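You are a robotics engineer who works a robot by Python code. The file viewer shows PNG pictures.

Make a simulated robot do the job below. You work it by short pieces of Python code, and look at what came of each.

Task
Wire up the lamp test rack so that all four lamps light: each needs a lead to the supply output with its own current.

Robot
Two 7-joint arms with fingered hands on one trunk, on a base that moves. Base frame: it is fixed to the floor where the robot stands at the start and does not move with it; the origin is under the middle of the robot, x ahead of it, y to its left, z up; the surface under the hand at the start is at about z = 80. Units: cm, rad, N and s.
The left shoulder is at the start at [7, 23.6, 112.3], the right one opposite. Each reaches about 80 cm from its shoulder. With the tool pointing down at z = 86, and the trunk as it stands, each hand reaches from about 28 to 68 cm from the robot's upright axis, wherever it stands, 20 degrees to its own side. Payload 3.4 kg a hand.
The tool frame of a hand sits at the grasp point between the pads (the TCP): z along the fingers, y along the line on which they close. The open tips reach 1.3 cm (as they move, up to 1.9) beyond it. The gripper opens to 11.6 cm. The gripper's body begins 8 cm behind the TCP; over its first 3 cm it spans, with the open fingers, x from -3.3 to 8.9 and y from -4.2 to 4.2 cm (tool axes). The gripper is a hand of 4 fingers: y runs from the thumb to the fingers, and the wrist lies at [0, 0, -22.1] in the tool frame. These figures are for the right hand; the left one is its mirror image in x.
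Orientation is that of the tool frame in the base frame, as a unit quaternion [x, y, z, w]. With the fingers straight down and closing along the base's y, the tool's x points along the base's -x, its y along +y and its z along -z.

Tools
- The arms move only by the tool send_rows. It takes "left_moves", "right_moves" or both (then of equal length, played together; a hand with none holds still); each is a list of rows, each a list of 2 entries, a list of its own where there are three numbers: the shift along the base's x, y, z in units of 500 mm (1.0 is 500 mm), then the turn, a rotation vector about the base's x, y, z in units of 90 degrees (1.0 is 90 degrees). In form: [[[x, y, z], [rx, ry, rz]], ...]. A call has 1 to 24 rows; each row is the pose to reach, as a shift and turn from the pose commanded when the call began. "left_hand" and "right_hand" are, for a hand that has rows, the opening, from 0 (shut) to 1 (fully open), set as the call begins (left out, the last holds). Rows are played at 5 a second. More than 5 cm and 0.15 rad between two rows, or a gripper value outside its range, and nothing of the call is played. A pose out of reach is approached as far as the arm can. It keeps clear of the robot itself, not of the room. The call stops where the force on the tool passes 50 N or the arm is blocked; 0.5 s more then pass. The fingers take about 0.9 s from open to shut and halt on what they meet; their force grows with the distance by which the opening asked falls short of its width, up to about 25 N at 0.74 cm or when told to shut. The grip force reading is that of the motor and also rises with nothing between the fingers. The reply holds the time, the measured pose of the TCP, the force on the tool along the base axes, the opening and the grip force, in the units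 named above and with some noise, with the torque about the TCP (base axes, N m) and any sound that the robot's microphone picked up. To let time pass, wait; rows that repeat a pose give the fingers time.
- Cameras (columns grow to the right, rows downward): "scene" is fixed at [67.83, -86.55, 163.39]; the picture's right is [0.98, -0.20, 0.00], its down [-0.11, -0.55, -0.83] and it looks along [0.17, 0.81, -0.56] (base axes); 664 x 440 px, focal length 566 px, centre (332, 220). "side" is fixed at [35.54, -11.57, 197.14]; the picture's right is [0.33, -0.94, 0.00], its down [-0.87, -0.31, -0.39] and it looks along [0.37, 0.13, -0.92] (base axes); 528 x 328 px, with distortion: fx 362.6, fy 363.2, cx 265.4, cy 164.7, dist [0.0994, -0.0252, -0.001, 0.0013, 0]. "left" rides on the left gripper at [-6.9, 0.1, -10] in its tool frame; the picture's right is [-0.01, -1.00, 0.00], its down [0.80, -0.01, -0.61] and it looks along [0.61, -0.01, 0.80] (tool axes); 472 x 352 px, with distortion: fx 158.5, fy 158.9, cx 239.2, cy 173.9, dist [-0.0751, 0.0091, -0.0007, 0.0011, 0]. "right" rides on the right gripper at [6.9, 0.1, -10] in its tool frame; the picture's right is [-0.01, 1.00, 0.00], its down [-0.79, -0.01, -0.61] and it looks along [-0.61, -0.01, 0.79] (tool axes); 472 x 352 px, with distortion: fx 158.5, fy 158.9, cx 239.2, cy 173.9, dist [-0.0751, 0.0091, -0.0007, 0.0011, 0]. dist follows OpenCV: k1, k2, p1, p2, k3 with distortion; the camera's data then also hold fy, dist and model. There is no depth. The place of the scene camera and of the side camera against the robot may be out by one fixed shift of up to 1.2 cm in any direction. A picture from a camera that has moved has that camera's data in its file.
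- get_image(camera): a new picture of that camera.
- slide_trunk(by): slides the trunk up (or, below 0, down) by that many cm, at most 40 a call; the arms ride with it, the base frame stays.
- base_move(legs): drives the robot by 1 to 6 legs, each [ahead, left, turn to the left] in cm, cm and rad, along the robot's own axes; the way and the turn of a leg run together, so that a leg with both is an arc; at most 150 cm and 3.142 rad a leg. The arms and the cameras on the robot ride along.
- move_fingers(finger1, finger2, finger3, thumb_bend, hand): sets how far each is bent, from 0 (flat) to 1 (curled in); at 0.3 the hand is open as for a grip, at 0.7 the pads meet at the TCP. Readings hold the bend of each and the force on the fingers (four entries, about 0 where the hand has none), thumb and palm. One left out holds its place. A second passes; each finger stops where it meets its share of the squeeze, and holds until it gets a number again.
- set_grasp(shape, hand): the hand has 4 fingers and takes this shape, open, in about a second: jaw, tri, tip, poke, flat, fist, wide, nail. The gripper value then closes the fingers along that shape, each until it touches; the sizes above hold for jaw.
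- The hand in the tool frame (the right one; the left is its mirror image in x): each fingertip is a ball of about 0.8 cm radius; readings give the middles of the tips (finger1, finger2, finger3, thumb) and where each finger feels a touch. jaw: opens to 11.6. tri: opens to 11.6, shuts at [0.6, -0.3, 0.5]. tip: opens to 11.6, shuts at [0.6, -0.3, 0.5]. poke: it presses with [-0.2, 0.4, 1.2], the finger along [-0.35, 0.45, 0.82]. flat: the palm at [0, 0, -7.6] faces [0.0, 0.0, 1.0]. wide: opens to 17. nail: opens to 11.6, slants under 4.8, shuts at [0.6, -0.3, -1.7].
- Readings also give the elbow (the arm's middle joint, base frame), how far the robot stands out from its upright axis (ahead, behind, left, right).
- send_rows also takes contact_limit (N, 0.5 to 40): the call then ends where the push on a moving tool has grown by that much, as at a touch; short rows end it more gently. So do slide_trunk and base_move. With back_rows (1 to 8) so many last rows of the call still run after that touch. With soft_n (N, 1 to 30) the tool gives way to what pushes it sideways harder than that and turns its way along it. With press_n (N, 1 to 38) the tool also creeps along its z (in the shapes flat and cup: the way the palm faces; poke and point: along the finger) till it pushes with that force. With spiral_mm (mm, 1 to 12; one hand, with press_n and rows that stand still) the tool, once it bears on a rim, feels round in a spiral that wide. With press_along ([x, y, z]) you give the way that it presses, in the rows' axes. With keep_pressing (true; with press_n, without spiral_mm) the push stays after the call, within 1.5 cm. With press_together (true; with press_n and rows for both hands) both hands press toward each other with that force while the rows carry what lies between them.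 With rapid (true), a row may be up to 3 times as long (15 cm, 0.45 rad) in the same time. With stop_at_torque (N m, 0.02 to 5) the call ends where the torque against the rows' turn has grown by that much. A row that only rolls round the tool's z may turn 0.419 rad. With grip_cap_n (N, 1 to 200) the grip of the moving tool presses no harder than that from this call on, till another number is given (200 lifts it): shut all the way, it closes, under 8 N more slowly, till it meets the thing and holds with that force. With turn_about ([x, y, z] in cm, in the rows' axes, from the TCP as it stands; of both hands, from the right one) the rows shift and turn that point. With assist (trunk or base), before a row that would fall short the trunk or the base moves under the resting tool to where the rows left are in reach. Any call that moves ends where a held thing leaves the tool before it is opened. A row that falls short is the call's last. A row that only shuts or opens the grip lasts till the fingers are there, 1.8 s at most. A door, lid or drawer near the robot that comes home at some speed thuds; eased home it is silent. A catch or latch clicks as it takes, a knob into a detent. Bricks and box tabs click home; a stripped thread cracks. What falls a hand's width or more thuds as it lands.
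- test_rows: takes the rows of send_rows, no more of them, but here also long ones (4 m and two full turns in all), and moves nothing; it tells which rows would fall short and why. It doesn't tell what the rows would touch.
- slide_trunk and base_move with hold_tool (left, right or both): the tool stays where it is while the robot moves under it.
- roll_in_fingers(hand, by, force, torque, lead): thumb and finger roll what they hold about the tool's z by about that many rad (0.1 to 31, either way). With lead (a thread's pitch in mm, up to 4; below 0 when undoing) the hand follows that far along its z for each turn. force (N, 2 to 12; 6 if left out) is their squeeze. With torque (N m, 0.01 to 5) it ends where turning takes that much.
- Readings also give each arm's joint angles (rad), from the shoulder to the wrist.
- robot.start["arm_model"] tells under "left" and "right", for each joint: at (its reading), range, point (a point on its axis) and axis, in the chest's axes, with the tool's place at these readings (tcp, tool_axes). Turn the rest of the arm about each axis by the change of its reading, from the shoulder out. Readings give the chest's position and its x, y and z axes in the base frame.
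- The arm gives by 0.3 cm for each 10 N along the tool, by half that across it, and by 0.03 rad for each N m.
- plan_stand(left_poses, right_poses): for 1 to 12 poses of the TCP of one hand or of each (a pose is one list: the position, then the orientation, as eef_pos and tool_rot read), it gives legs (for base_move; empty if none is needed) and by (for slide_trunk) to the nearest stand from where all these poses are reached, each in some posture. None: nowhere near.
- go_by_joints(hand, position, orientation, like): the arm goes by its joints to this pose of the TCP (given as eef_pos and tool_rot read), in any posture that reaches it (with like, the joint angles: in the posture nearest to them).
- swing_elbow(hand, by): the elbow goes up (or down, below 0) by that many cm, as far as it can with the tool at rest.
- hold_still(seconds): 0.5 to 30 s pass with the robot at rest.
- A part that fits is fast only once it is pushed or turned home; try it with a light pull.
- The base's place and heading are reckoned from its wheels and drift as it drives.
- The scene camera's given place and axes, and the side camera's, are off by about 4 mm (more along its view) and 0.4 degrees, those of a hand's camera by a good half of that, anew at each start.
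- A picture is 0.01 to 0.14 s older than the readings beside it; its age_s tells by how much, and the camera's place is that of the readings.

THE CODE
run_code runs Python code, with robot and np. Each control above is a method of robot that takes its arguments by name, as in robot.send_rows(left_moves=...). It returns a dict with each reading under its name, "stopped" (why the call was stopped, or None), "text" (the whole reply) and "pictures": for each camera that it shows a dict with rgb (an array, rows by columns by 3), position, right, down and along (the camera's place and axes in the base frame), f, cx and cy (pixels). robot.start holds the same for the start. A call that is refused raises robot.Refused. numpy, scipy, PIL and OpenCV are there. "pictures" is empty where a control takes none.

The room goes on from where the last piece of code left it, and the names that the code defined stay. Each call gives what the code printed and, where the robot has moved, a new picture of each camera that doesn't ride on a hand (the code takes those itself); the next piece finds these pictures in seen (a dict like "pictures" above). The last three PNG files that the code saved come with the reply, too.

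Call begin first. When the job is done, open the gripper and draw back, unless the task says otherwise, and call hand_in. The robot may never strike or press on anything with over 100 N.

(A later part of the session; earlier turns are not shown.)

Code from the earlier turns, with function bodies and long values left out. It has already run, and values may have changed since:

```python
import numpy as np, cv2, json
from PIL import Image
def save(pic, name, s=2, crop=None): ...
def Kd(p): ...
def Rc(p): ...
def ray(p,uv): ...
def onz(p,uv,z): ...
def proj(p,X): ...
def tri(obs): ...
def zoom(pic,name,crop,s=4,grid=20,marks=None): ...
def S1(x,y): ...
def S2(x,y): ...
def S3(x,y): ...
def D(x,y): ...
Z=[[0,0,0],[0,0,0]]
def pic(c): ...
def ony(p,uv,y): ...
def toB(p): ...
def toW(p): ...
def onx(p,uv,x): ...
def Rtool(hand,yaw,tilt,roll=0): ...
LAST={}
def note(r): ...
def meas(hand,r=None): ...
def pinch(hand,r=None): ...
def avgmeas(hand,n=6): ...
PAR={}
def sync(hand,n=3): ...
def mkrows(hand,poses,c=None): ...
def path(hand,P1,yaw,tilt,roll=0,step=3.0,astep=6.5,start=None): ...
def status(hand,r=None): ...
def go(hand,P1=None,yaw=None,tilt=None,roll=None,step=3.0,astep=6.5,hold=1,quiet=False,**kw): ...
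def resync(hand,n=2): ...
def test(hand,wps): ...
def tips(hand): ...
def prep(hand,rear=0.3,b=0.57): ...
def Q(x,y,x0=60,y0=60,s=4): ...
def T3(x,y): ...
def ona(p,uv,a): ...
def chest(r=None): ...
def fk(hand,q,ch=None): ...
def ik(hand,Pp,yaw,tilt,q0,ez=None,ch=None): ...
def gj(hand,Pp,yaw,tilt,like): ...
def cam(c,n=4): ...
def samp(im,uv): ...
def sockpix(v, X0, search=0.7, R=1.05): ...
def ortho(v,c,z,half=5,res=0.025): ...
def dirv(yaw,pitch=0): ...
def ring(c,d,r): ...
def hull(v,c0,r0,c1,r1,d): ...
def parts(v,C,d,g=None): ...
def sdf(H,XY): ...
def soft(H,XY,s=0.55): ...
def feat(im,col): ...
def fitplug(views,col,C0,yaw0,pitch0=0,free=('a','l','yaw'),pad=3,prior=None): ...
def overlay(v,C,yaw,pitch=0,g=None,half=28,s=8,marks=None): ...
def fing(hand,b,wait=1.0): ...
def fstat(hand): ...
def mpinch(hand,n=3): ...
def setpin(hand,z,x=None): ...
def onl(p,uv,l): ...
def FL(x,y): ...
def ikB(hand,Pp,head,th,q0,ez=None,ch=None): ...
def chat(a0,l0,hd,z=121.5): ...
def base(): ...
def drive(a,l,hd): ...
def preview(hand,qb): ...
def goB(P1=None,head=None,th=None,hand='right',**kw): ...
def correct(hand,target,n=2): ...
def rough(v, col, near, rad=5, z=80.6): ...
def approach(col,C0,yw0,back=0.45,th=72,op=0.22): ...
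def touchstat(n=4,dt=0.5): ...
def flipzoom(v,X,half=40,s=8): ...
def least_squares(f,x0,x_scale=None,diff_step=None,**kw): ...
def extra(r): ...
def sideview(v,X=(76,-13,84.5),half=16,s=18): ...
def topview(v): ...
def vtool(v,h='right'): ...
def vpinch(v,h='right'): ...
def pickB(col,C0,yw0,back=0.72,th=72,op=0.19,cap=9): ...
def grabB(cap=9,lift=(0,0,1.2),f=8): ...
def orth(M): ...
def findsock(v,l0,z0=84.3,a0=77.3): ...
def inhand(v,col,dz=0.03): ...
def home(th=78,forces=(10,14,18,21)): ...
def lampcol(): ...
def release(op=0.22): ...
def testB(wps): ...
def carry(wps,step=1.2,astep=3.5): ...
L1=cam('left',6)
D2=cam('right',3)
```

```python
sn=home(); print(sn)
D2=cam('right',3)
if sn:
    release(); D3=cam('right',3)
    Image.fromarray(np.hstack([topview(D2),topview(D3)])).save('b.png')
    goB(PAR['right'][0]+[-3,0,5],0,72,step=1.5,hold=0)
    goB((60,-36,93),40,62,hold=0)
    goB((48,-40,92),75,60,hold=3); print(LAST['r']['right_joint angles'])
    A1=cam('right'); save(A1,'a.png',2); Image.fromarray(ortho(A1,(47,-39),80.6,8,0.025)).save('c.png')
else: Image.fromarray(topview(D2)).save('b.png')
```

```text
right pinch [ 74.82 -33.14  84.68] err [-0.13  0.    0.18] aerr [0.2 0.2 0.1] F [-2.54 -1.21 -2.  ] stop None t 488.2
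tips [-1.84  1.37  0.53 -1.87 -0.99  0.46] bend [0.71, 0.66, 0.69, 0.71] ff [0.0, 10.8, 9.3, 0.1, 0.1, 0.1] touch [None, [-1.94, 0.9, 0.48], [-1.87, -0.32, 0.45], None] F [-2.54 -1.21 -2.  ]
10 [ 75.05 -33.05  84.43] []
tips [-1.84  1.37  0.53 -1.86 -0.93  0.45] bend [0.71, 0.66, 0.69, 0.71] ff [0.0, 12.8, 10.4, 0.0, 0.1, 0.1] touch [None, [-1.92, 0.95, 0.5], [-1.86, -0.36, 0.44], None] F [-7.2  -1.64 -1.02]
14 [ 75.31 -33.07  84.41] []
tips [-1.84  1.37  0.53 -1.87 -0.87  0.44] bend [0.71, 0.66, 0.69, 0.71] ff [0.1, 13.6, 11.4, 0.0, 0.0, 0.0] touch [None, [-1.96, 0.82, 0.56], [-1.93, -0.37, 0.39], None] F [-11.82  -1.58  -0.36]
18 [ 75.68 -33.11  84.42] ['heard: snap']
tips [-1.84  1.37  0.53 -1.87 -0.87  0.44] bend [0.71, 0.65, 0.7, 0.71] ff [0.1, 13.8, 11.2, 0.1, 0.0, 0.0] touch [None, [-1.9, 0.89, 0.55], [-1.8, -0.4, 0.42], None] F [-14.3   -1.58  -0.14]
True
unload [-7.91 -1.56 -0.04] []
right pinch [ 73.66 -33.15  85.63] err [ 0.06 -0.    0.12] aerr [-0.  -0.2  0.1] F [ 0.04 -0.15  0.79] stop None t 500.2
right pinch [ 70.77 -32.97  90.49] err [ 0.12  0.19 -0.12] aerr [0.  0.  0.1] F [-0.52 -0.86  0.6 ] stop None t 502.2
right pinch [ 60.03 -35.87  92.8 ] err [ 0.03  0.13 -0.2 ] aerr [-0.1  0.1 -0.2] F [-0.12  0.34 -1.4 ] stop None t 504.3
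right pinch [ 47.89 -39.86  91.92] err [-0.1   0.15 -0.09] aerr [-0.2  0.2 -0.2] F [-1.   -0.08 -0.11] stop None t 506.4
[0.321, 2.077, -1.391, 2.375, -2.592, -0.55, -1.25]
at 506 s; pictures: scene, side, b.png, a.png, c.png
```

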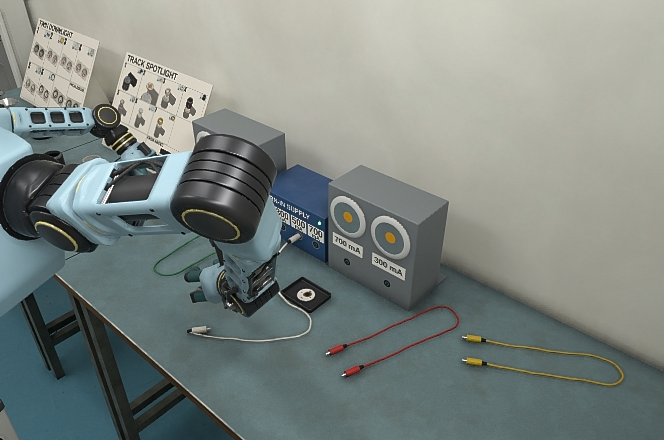

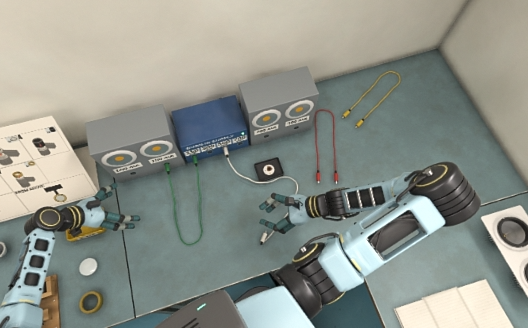

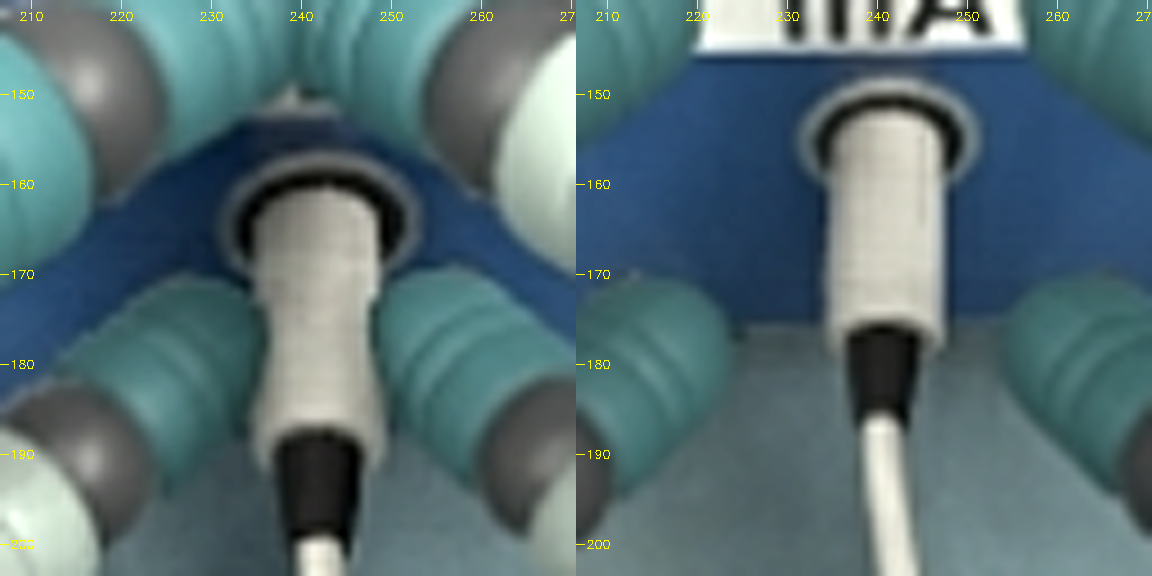

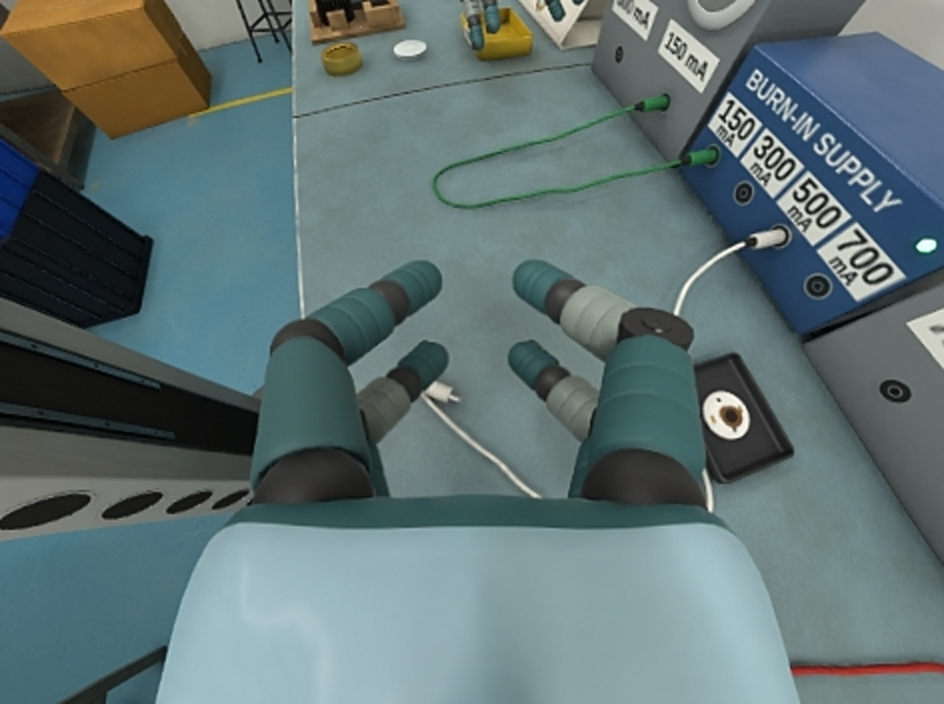

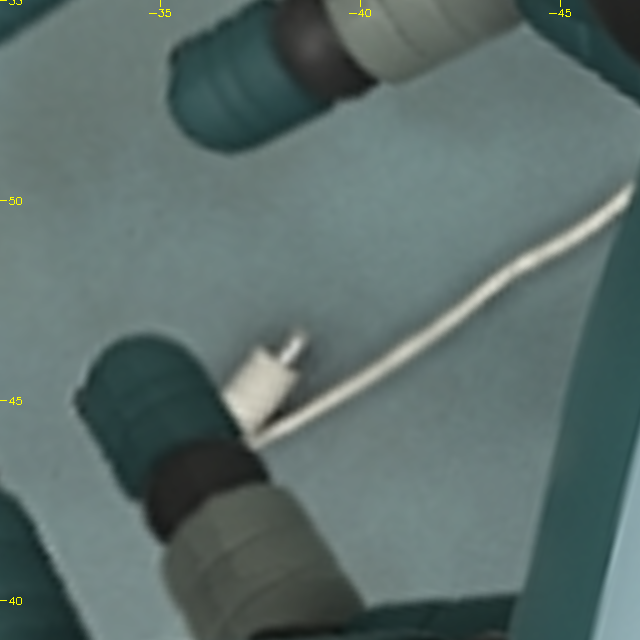

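```python
goB((45,-39,89),70,60,hold=3); print(LAST['r']['right_joint angles'])
A1=cam('right'); save(A1,'a.png',2); Image.fromarray(ortho(A1,(45,-38),80.6,5,0.015)).save('c.png')
zoom(cam('scene',4),'b.png',(170,290,340,360),7)
```

```text
right pinch [ 44.89 -38.98  89.08] err [-0.11  0.03  0.07] aerr [-0.4 -0.   0.3] F [-0.29  0.43 -0.45] stop None t 507.4
[0.471, 1.99, -1.682, 2.423, -2.382, -0.466, -1.599]
at 507 s; pictures: scene, side, a.png, c.png, b.png
```

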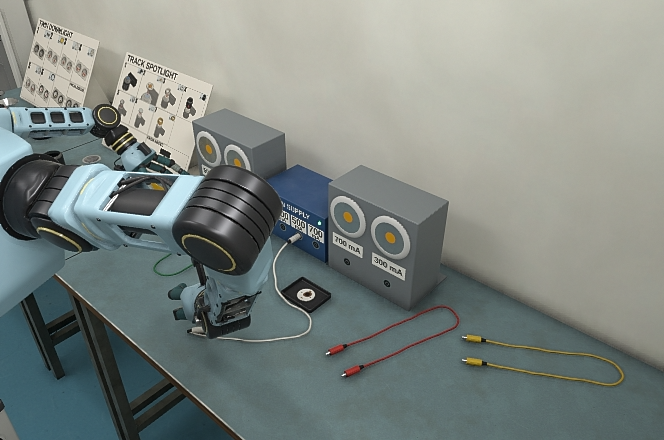

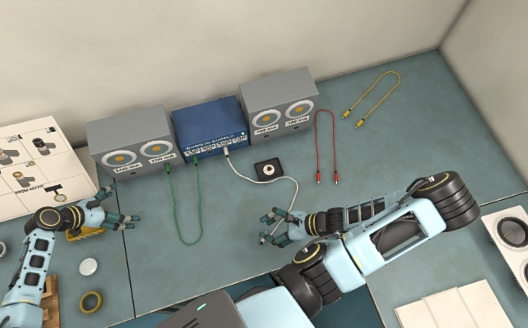

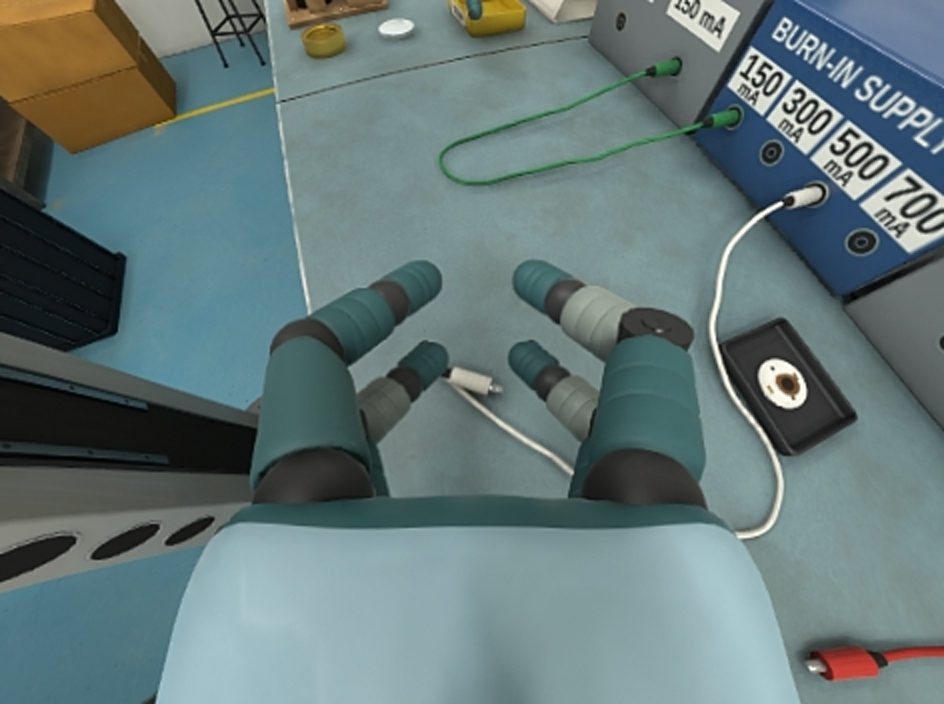

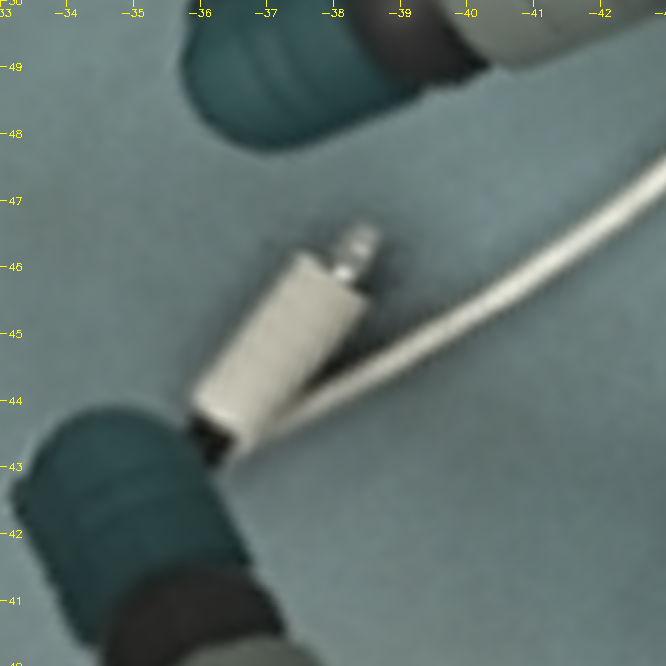

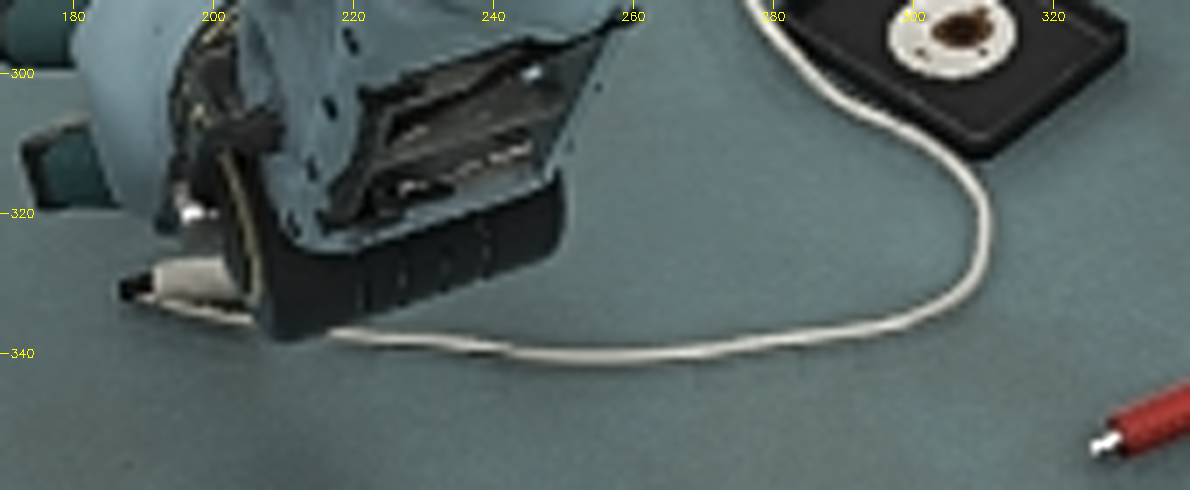

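```python
C,yw,pt,q=fitplug([A1],'white',(44.7,-37.15,80.55),-35)
J=C-dirv(yw)*2.35; print(J)
note(robot.send_rows(right_moves=[Z]*5,right_hand=0.0,grip_cap_n=9))
def arcp(ang,z,R=3.3): 
    p=J+dirv(ang)*R; p[2]=z; return p
goB(arcp(yw-36,84),65,52,step=1.5,hold=2); print(LAST['r']['right_joint angles'])
m,R=mpinch('right',2)
r=goB(PAR['right'][0]+arcp(yw-36,81.45)-m,65,52,step=0.3,hold=1,contact_limit=2.5); fstat('right')
off=PAR['right'][0]-mpinch('right',1)[0]
for ang,z,hd in [(yw-20,81.4,68),(yw-5,81.15,72),(yw+10,81.1,76),(yw+25,81.1,80),(yw+40,81.1,84),(yw+52,81.1,86)]:
    r=goB(arcp(ang,z)+off,hd,52,step=0.25,astep=2,hold=0,contact_limit=4,quiet=True)
    if r['stopped']: break
goB(PAR['right'][0]+[0,-1,4],80,55,step=1,hold=2)
note(robot.send_rows(right_moves=[Z]*5,right_hand=0.3))
A1=cam('right'); save(A1,'a.png',2); Image.fromarray(ortho(A1,(45,-36),80.6,6,0.02)).save('c.png')
```

```text
{'a': 44.78, 'l': -37.15, 'yaw': -37.3} rms 0.185
[ 42.91 -35.72  80.55]
right pinch [ 43.64 -38.79  83.88] err [-0.21  0.1  -0.13] aerr [-0.3  0.2  0.2] F [-0.01 -0.33 -0.98] stop None t 511.2
[0.752, 1.861, -2.011, 2.412, -1.848, -0.271, -2.171]
right pinch [ 44.1  -39.    81.55] err [ 0.04  0.04 -0.03] aerr [-0.3  0.1  0.1] F [-0.58  0.56 -0.4 ] stop None t 514.5
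tips [-1.91  0.47  0.42 -1.95 -0.55  0.35] bend [0.71, 0.71, 0.71, 0.7] ff [0.0, 0.0, 0.0, 0.0, 0.1, 0.1] touch None F [-0.58  0.56 -0.4 ]
right pinch [ 46.1  -35.75  85.  ] err [ 0.03  0.18 -0.15] aerr [-0.5 -0.1 -0. ] F [ 0.02 -0.21  0.37] stop None t 526.8
at 529 s; pictures: scene, side, a.png, c.png
```

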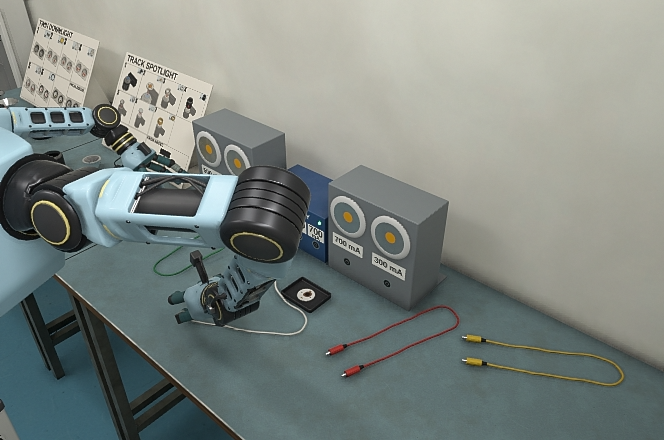

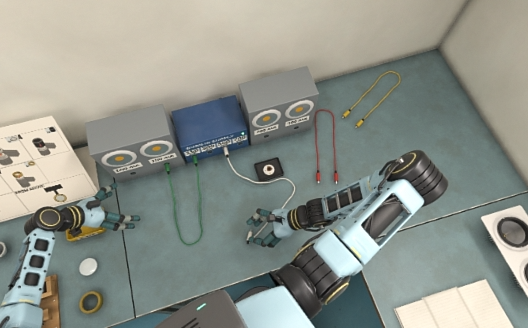

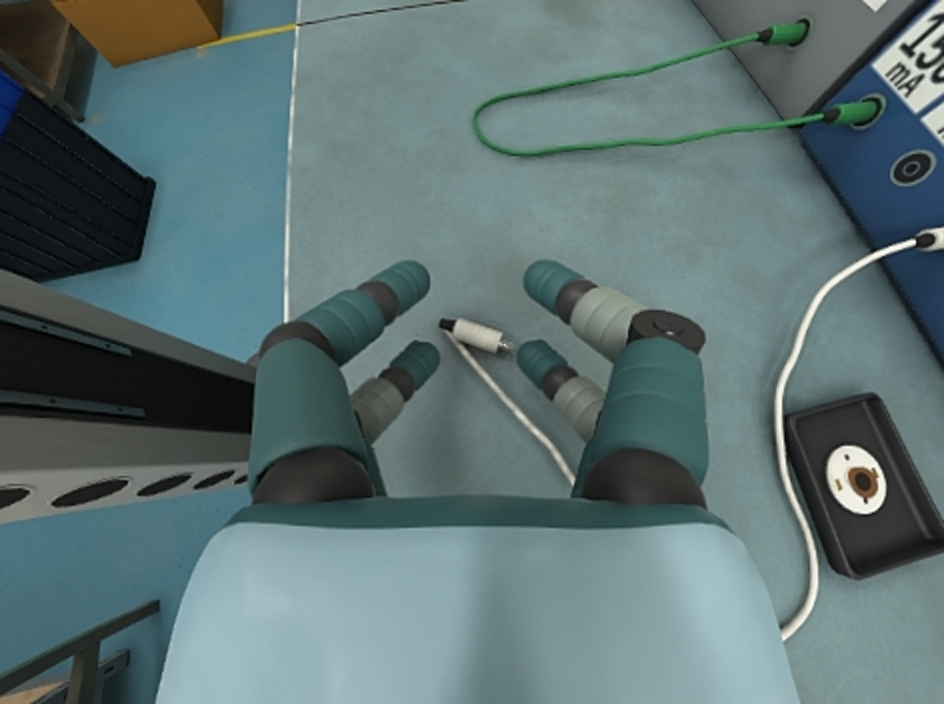

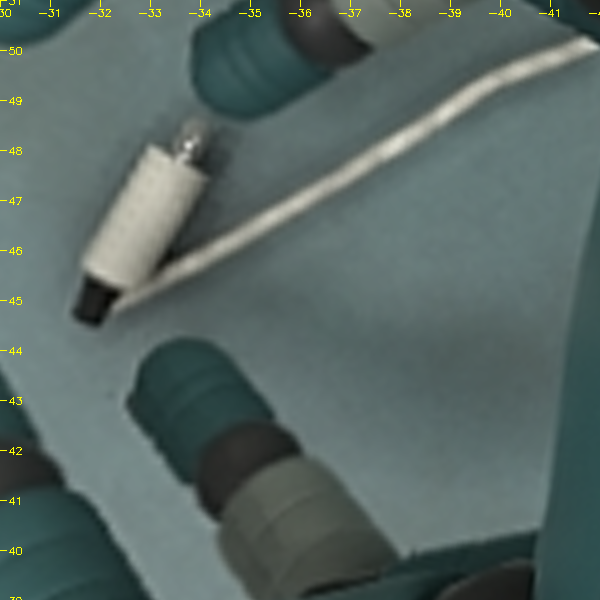

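```python
C,yw,pt,q=fitplug([A1],'white',(46.6,-32.8,80.55),-32)
print(PAR['right'])
test('right',[((48,-36,90),230,-25),((48,-34,88),180,0),((44,-31,84),148,0),((44,-31,81),148,0),((50,-33,82),200,0),((55,-31,82),235,0)])
qb,e,el=ik('right',(44,-31,88),148,0,np.array([1.3,1.2,-2.0,2.0,-1.3,0.8,0.0]),ez=122); print(qb,e,el); preview('right',qb)
```

```text
{'a': 46.64, 'l': -32.81, 'yaw': -30.59} rms 0.171
(array([ 46.07, -35.91,  85.15]), np.float64(260.0), np.float64(-55.0), np.float64(0.0))
10 right hand would fall short: row 1, 2, 3, 4, 5, 6, 7, 8, 9, 10 (row 1: joint 4 at its end (1 is at the shoulder); short by 1.2 cm and 0.175 rad; another posture of the arm reaches the last pose; with assist the robot looks for a place from which the rows are in reach)
right fingertips at the last pose, as now bent (base frame): [[64.9, 12.3, 81.9], [65.0, 8.5, 81.9], [60.0, 8.3, 81.9], [59.8, 12.1, 81.9]]
[ 1.71  1.08 -2.18  2.46 -1.92  1.22  0.76] 0.0 [ 48.69 -60.14 121.99]
tcp [ 46.06 -35.19  87.1 ] wrist [ 42.81 -52.95  99.91] elbow [ 38.15 -68.39 125.78]
tcp [ 47.27 -33.16  85.9 ] wrist [ 43.46 -49.74 100.07] elbow [ 36.99 -69.25 122.58]
tcp [ 47.01 -29.99  85.42] wrist [ 44.4  -45.63 100.88] elbow [ 37.63 -68.9  119.36]
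tcp [ 45.68 -27.06  85.6 ] wrist [ 45.28 -41.25 102.6 ] elbow [ 39.85 -67.5  117.12]
tcp [ 44.17 -25.93  86.1 ] wrist [ 45.77 -37.24 105.07] elbow [ 43.02 -65.31 116.63]
tcp [ 43.78 -27.57  86.81] wrist [ 45.81 -34.07 107.88] elbow [ 46.27 -62.72 118.28]
tcp [ 45.61 -32.01  88.5 ] wrist [ 45.61 -32.02 110.64] elbow [ 48.69 -60.14 121.99]
at 529 s; pictures: scene, side
```

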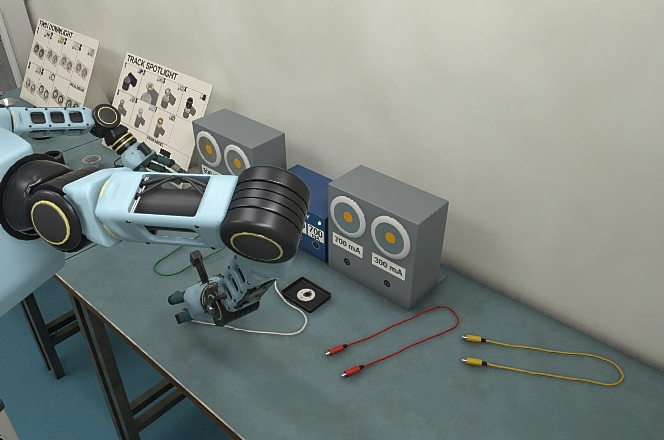

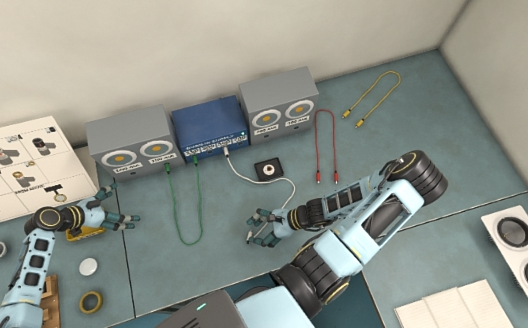

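```python
go('left',(60,2,101),-45,35,0)
goB((53,-34,91),70,55,hold=1)
drive(1,-24,20)
qb,e,el=ik('right',(45,-32,90),150,0,np.array([1.3,1.2,-2.0,2.0,-1.3,0.8,0.3]),ez=120); print(qb,e,el); preview('right',qb)
```

```text
left pinch [ 60.07   1.8  101.32] err [ 0.07 -0.21  0.32] aerr [-0.1  0.   0.2] F [-0.36  0.52  0.3 ] stop None t 530.9
right pinch [ 53.15 -33.88  91.16] err [0.16 0.13 0.16] aerr [-0.3  0.1 -0.2] F [0.74 0.32 0.4 ] stop None t 532.7
base [  0.79 -24.2   20.23] None
{'right': (array([ 42.22, -34.06,  91.12]), np.float64(249.80202300440564), np.float64(-54.80035968691959), np.float64(0.10015347420622778)), 'left': (array([ 49.12,   1.76, 101.31]), np.float64(-45.01791197345577), np.float64(35.02052276312242), np.float64(-0.05693375545514993))}
[ 1.52  1.12 -1.8   2.08 -1.73  1.34  0.29] 0.0 [ 37.05 -60.94 120.  ]
tcp [ 42.23 -33.44  93.15] wrist [ 35.93 -50.42 105.89] elbow [ 26.43 -68.05 128.87]
tcp [ 44.62 -34.45  90.85] wrist [ 37.6 -49.5 105.5] elbow [ 25.47 -69.26 125.29]
tcp [ 45.6  -33.94  88.86] wrist [ 39.52 -47.41 105.35] elbow [ 26.06 -69.31 121.73]
tcp [ 45.67 -32.55  87.55] wrist [ 41.6  -44.34 105.84] elbow [ 28.01 -68.28 118.94]
tcp [ 45.43 -31.35  87.21] wrist [ 43.62 -40.64 107.23] elbow [ 30.91 -66.35 117.53]
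tcp [ 45.56 -31.32  88.06] wrist [ 45.35 -36.7  109.54] elbow [ 34.15 -63.81 117.85]
tcp [ 46.65 -32.95  90.5 ] wrist [ 46.64 -32.96 112.64] elbow [ 37.05 -60.94 120.  ]
at 536 s; pictures: scene, side
```

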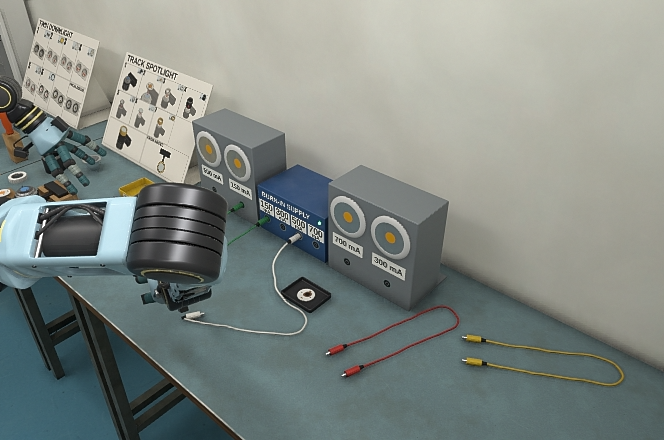

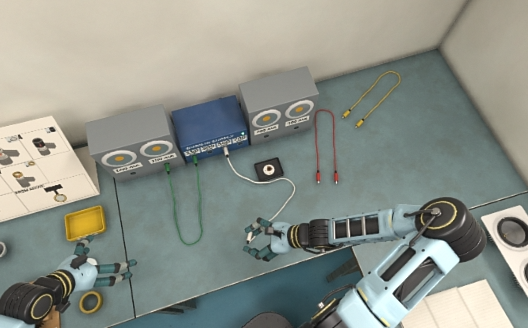

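```python
gj('right',(45,-32,90),150,0,qb)
note(robot.set_grasp(shape='nail',hand='right'))
note(robot.send_rows(right_moves=[Z]*5,right_hand=0.2)); print(tips('right'))
setpin('right',-1.7,1.9)
go('right',(46.3,-32.6,83.5),149.4,0,0,hold=3)
A1=cam('right'); C,yw,pt,q=fitplug([A1],'white',(46.6,-32.8,80.55),-31)
save(A1,'a.png',2); Image.fromarray(np.hstack([ortho(A1,(46,-33),80.6,6,0.02)[:576],overlay(A1,C,yw,half=36)])).save('c.png')
```

```text
right pinch [ 44.93 -31.99  89.99] err [-0.07  0.01 -0.01] aerr [ 0.1  0.1 -0. ] F [ 0.7  0.1 -0.5] stop None t 539.0
[1.525, 1.134, -1.794, 2.107, -1.726, 1.351, 0.297]
[[ 1.84  1.96 -1.74]
 [-1.85  1.95 -1.66]
 [-1.9  -1.88 -1.66]
 [ 1.97 -2.04 -1.75]]
right pinch [ 46.13 -32.44  83.52] err [-0.18  0.16  0.02] aerr [0.1 0.1 0.1] F [ 0.06  0.01 -0.86] stop None t 543.9
{'a': 46.47, 'l': -33.2, 'yaw': -30.28} rms 0.227
at 544 s; pictures: scene, side, a.png, c.png
```

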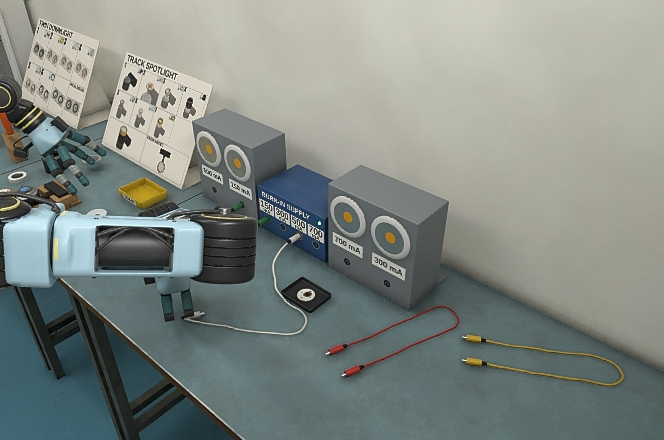

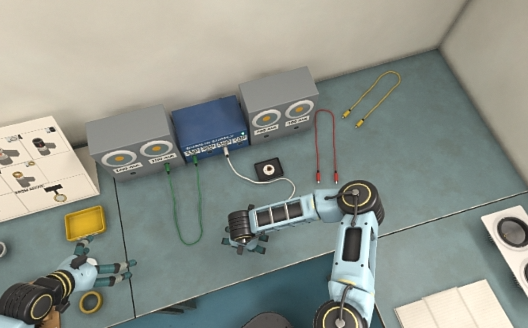

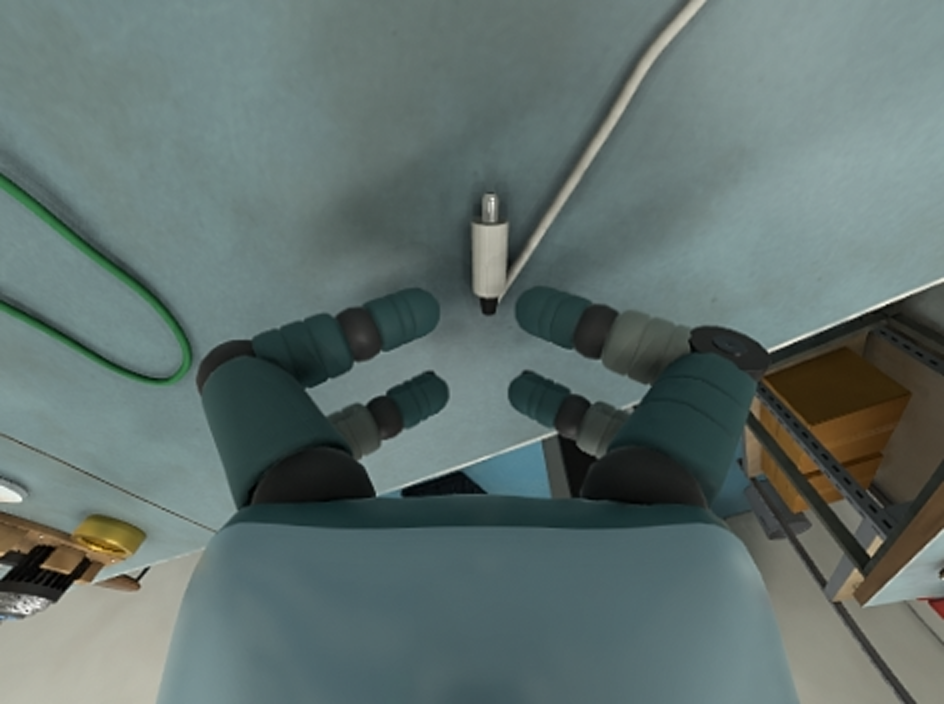

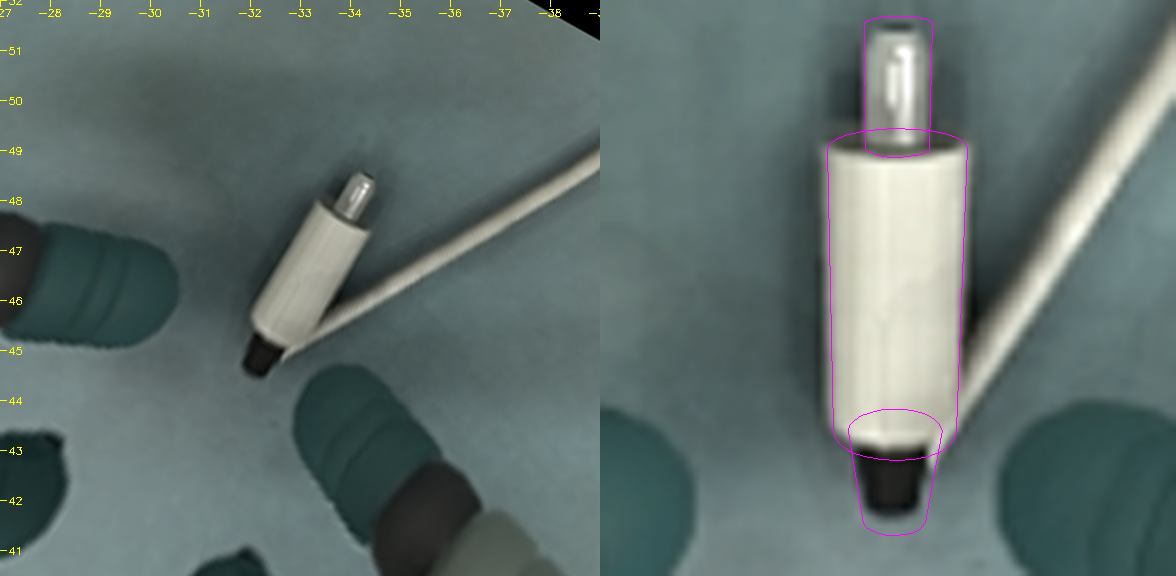

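```python
def nailgrab(tg,idx=(0,3),cap=5):
    A=cam('right',2); d=np.array(tg)-vpinch(A); go('right',PAR['right'][0]+d,step=0.5,hold=2); print(LAST['r']['right_finger forces'])
    r=note(robot.send_rows(right_moves=[Z]*7,press_n=4)); print(pinch('right'),r['right_finger forces'],r.get('right_touch'))
    r=note(robot.send_rows(right_moves=[Z]*5,right_hand=0.0,grip_cap_n=cap,press_n=4)); print(pinch('right'),tips('right').ravel(),r['right_finger forces'],r.get('right_touch'))
    resync('right',1)
    r=go('right',PAR['right'][0]+[0,0,1.0],step=0.5,hold=2); print(r['right_finger forces'],r.get('right_touch'))
tg=C-dirv(yw)*0.5; tg[2]=81.45
nailgrab(tg)
A2=cam('right',3); zoom(A2,'b.png',(170,80,310,220),5)
```

```text
right pinch [ 45.98 -32.98  81.6 ] err [-0.13  0.04  0.04] aerr [0.2 0.1 0.1] F [-0.21  0.01 -0.03] stop None t 545.2
[0.0, 0.0, 0.1, 0.0, 0.0, 0.1]
[ 46.07 -32.97  80.91] [1.0, 1.2, 1.2, 0.1, 0.1, 0.0] [[1.96, 1.79, -0.78], [-1.79, 1.73, -0.82], [-1.79, -1.69, -0.8], None]
[ 46.06 -32.91  80.95] [ 1.9   1.24 -1.53 -1.88  0.59 -1.56 -1.87 -0.63 -1.63  1.91 -1.27 -1.71] [1.2, 0.1, 0.0, 0.1, 1.8, 0.0] [[1.9, 0.62, -1.58], None, None, [1.79, -0.68, -1.5]]
right pinch [ 45.99 -33.06  81.78] err [-0.07 -0.15 -0.13] aerr [-0.1 -0.1 -0. ] F [ 0.08 -0.32 -0.22] stop None t 550.1
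[4.1, 0.1, 0.0, 0.1, 4.2, 0.0] [[1.92, 0.63, -1.64], None, None, [1.7, -0.67, -1.58]]
at 550 s; pictures: scene, side, b.png
```

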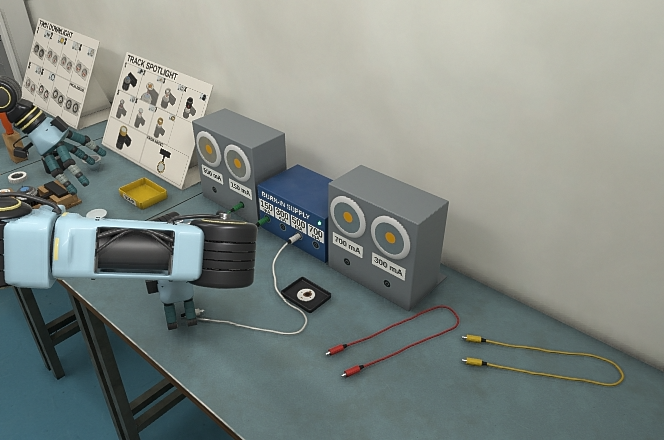

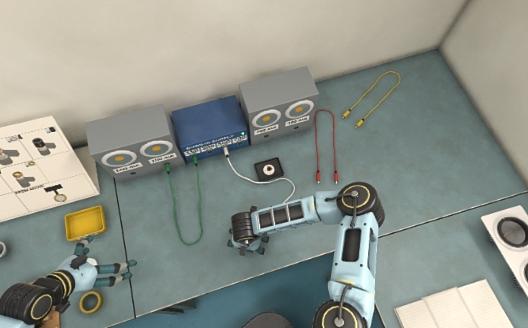

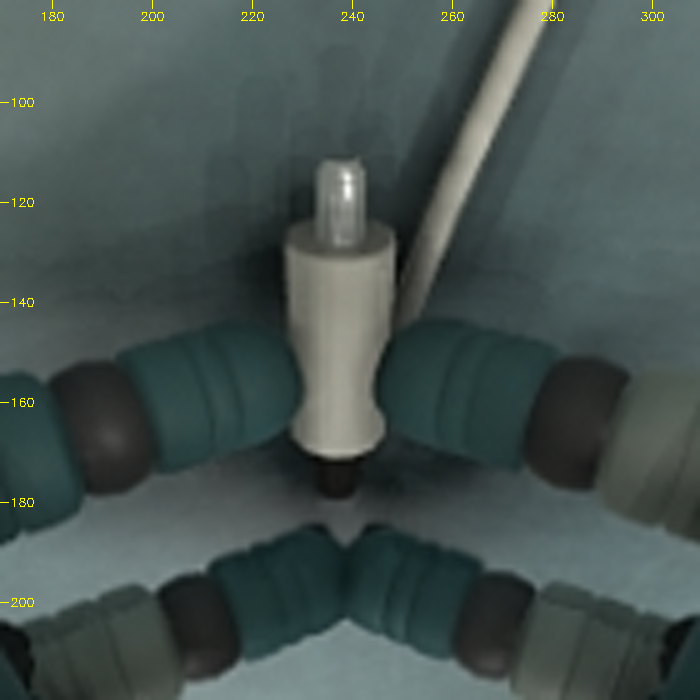

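```python
r=go('right',(47,-32,82.6),180,0,0,step=0.8,astep=3.5,hold=0); print(r.get('right_touch'))
A2=cam('right',2)
if not r['stopped']:
    r=go('right',(53,-29,82.4),245,0,0,step=0.8,astep=3.5,hold=2); print(r.get('right_touch'))
A3=cam('right',2)
Image.fromarray(np.hstack([zoom(v,None,(120,40,360,260),3) for v in (A2,A3)])).save('b.png')
```

```text
right pinch [ 46.98 -32.08  82.41] err [-0.02 -0.09 -0.19] aerr [-0.1  0.1  0.1] F [ 0.36 -0.52  0.3 ] stop None t 552.5
[[1.91, 0.65, -1.65], None, None, [1.81, -0.72, -1.63]]
right pinch [ 53.08 -29.11  82.31] err [ 0.08 -0.1  -0.1 ] aerr [ 0.2  0.1 -0.1] F [-0.09  0.1  -0.16] stop None t 556.8
[[1.84, 0.65, -1.5], None, None, [1.76, -0.75, -1.63]]
at 557 s; pictures: scene, side, b.png
```

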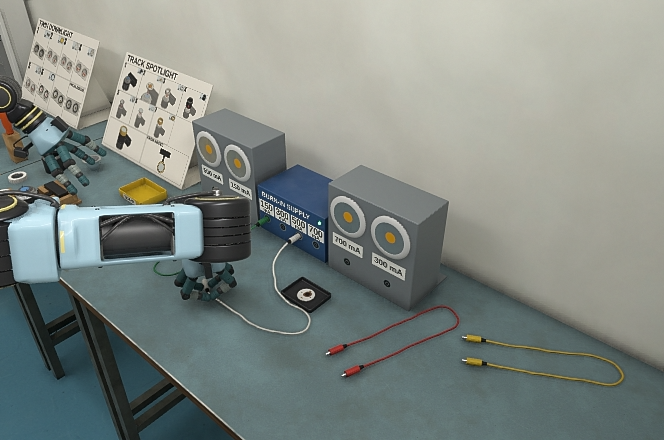

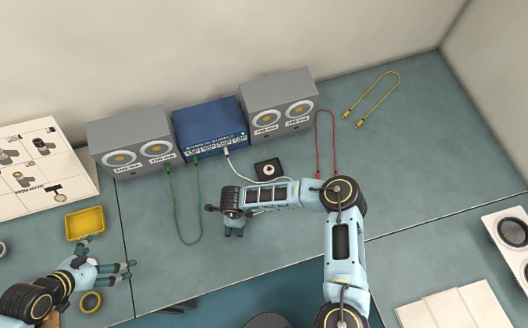

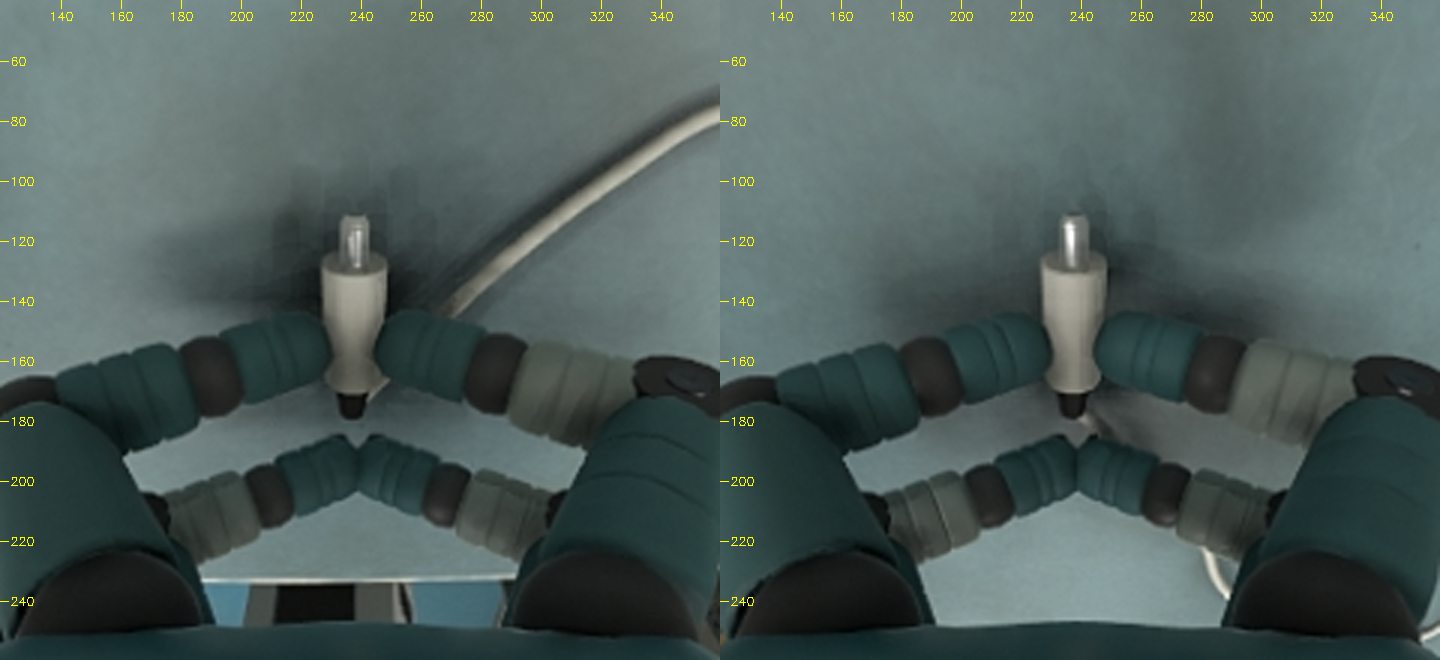

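```python
def putdown():
    r=go('right',(PAR['right'][0][0],PAR['right'][0][1],80.9),step=0.15,hold=0,contact_limit=2.0,quiet=True)
    note(robot.send_rows(right_moves=[Z]*5,right_hand=0.22))
    go('right',PAR['right'][0]+[0,0,3],step=1,hold=2)
putdown()
A1=cam('right'); C,yw,pt,q=fitplug([A1],'white',(53.2,-28.6,80.55),65)
Image.fromarray(ortho(A1,(53,-29),80.6,6,0.02)).save('c.png')
go('right',(50,-34,92),245,-10,0)
note(robot.set_grasp(shape='jaw',hand='right')); note(robot.send_rows(right_moves=[Z]*5,right_hand=0.25))
setpin('right',0.5,-1.9)
print(LAST['r']['right_joint angles'],PAR['right'])
drive(9,-18,18)
qb,e,el=ikB('right',(53,-29,91),65,64,np.array([1.1,1.5,-2.0,2.1,-1.7,-0.4,-2.0]),ez=120); print(qb,e,el); preview('right',qb)
```

```text
right pinch [ 53.08 -29.24  81.15] err [ 0.07 -0.23  0.24] aerr [ 0.2  0.1 -0.1] F [-0.44  0.08  0.6 ] stop stopped in row 10 (right hand): the force on the tool changed by as much as was asked; the commanded pose now lies on the row's line, as far along as the tool got t 559.3
['time_s: 559.3', "right joints allow a turn about the tool's z of: [4.538, -1.396]", "stopped in row 10 (right hand): the force on the tool changed by as much as was asked; the commanded pose now lies on the row's line, as far along as the tool got"]
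right pinch [ 52.95 -29.12  84.07] err [-0.11  0.01  0.  ] aerr [ 0.1 -0.1 -0. ] F [-0.35 -0.28  0.45] stop None t 563.3
{'a': 53.21, 'l': -29.13, 'yaw': 109.8} rms 0.203
right pinch [ 49.91 -34.12  91.95] err [-0.09 -0.13 -0.05] aerr [-0.4 -0.1 -0.1] F [-0.54  0.28  0.9 ] stop None t 564.9
[1.454, 1.311, -1.782, 2.107, -1.784, 1.138, -1.52] (array([ 48.58, -37.05,  89.17]), np.float64(245.0), np.float64(-10.0), np.float64(0.0))
base [  8.77 -18.02  18.07] None
{'right': (array([ 55.98, -32.75,  88.98]), np.float64(242.73171567300972), np.float64(-9.975700170947782), np.float64(0.44330308631863125)), 'left': (array([ 58.19,   5.97, 101.43]), np.float64(-47.01639102625568), np.float64(34.94978800104492), np.float64(-0.0955007487281741))}
[ 1.27  1.74 -2.05  2.24 -2.81 -0.21 -0.92] 0.01 [ 29.31 -65.08 121.4 ]
tcp [ 56.69 -31.21  90.14] wrist [ 54.75 -34.56 111.94] elbow [ 39.99 -59.87 120.34]
tcp [ 59.16 -31.24  89.19] wrist [ 53.66 -36.77 109.91] elbow [ 38.36 -61.05 120.2 ]
tcp [ 60.65 -31.11  89.1 ] wrist [ 52.31 -38.94 108.06] elbow [ 36.66 -62.11 120.19]
tcp [ 60.88 -30.73  89.64] wrist [ 50.72 -41.04 106.39] elbow [ 34.88 -63.05 120.3 ]
tcp [ 59.73 -30.11  90.57] wrist [ 48.92 -43.04 104.92] elbow [ 33.06 -63.87 120.54]
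tcp [ 57.13 -29.35  91.71] wrist [ 46.92 -44.93 103.66] elbow [ 31.19 -64.54 120.91]
tcp [ 53.16 -28.65  92.92] wrist [ 44.75 -46.69 102.62] elbow [ 29.31 -65.08 121.4 ]
at 572 s; pictures: scene, side, c.png
```

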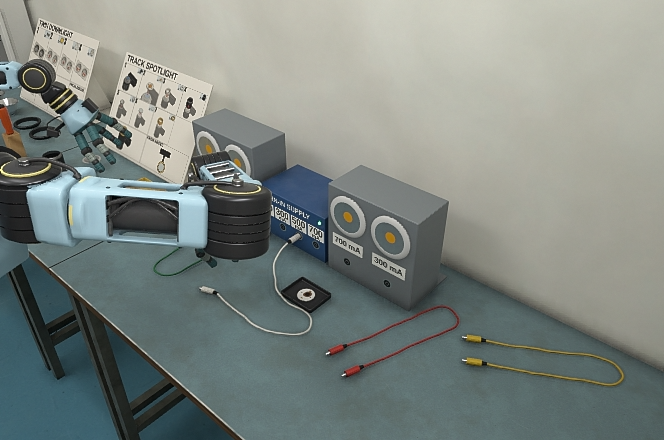

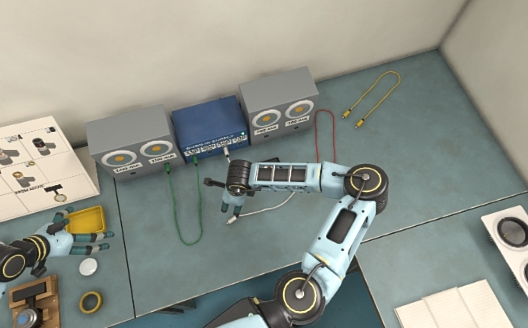

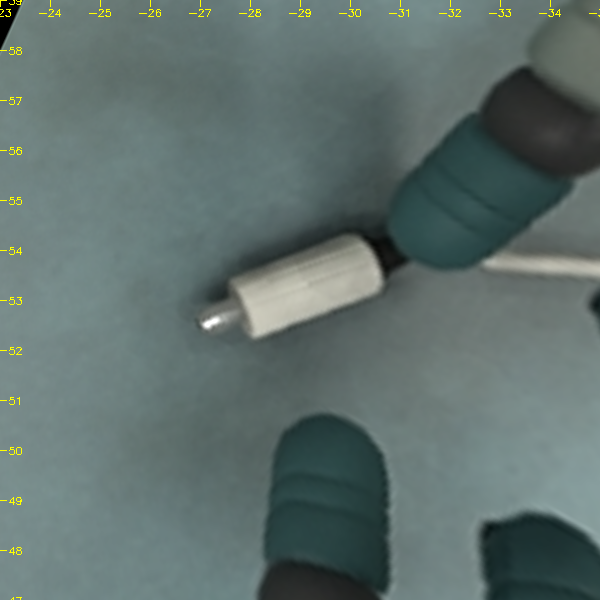

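```python
for st in [(8.8,-18,18,121.5),(12,-24,22,121.5),(13,-25,25,118),(12,-22,25,121.5)]:
    ch=chat(*st); print(st)
    print(' pick',*ikB('right',(53.4,-29.6,80.7),110,72,np.array([1.2,1.3,-2.3,1.6,-2.7,-1.0,-1.0]),ez=120,ch=ch))
    print(' L500',*ikB('right',(75.6,-2.4,84.5),0,76,np.array([1.2,0,-2.2,1.0,0.3,-1.2,-2.5]),ez=110,ch=ch))
```

```text
(8.8, -18, 18, 121.5)
 pick [ 1.35  0.92 -2.52  1.19 -2.81 -1.28 -1.04] 0.07 [ 45.05 -52.86 115.42]
 L500 [ 1.19 -0.18 -2.25  0.67  0.22 -1.14 -2.52] 0.0 [ 42.99 -24.21 110.  ]
(12, -24, 22, 121.5)
 pick [ 1.39  1.01 -2.52  1.47 -2.8  -1.05 -1.1 ] 0.01 [ 49.6  -58.31 116.48]
 L500 [ 1.16 -0.35 -2.44  0.48  0.47 -1.15 -2.52] 0.0 [ 43.32 -24.8  109.49]
(13, -25, 25, 118)
 pick [ 1.45  1.14 -2.52  1.61 -2.81 -0.99 -1.1 ] 1.82 [ 50.59 -60.24 114.17]
 L500 [ 1.33 -0.19 -2.31  0.86  0.44 -1.34 -2.5 ] 0.0 [ 48.87 -26.31 109.99]
(12, -22, 25, 121.5)
 pick [ 1.36  1.11 -2.52  1.46 -2.81 -1.1  -1.14] 0.51 [ 49.71 -56.75 116.44]
 L500 [ 1.19 -0.07 -2.14  0.85  0.17 -1.33 -2.52] 0.0 [ 48.45 -26.21 110.  ]
at 572 s; pictures: none, as the robot has not moved
```

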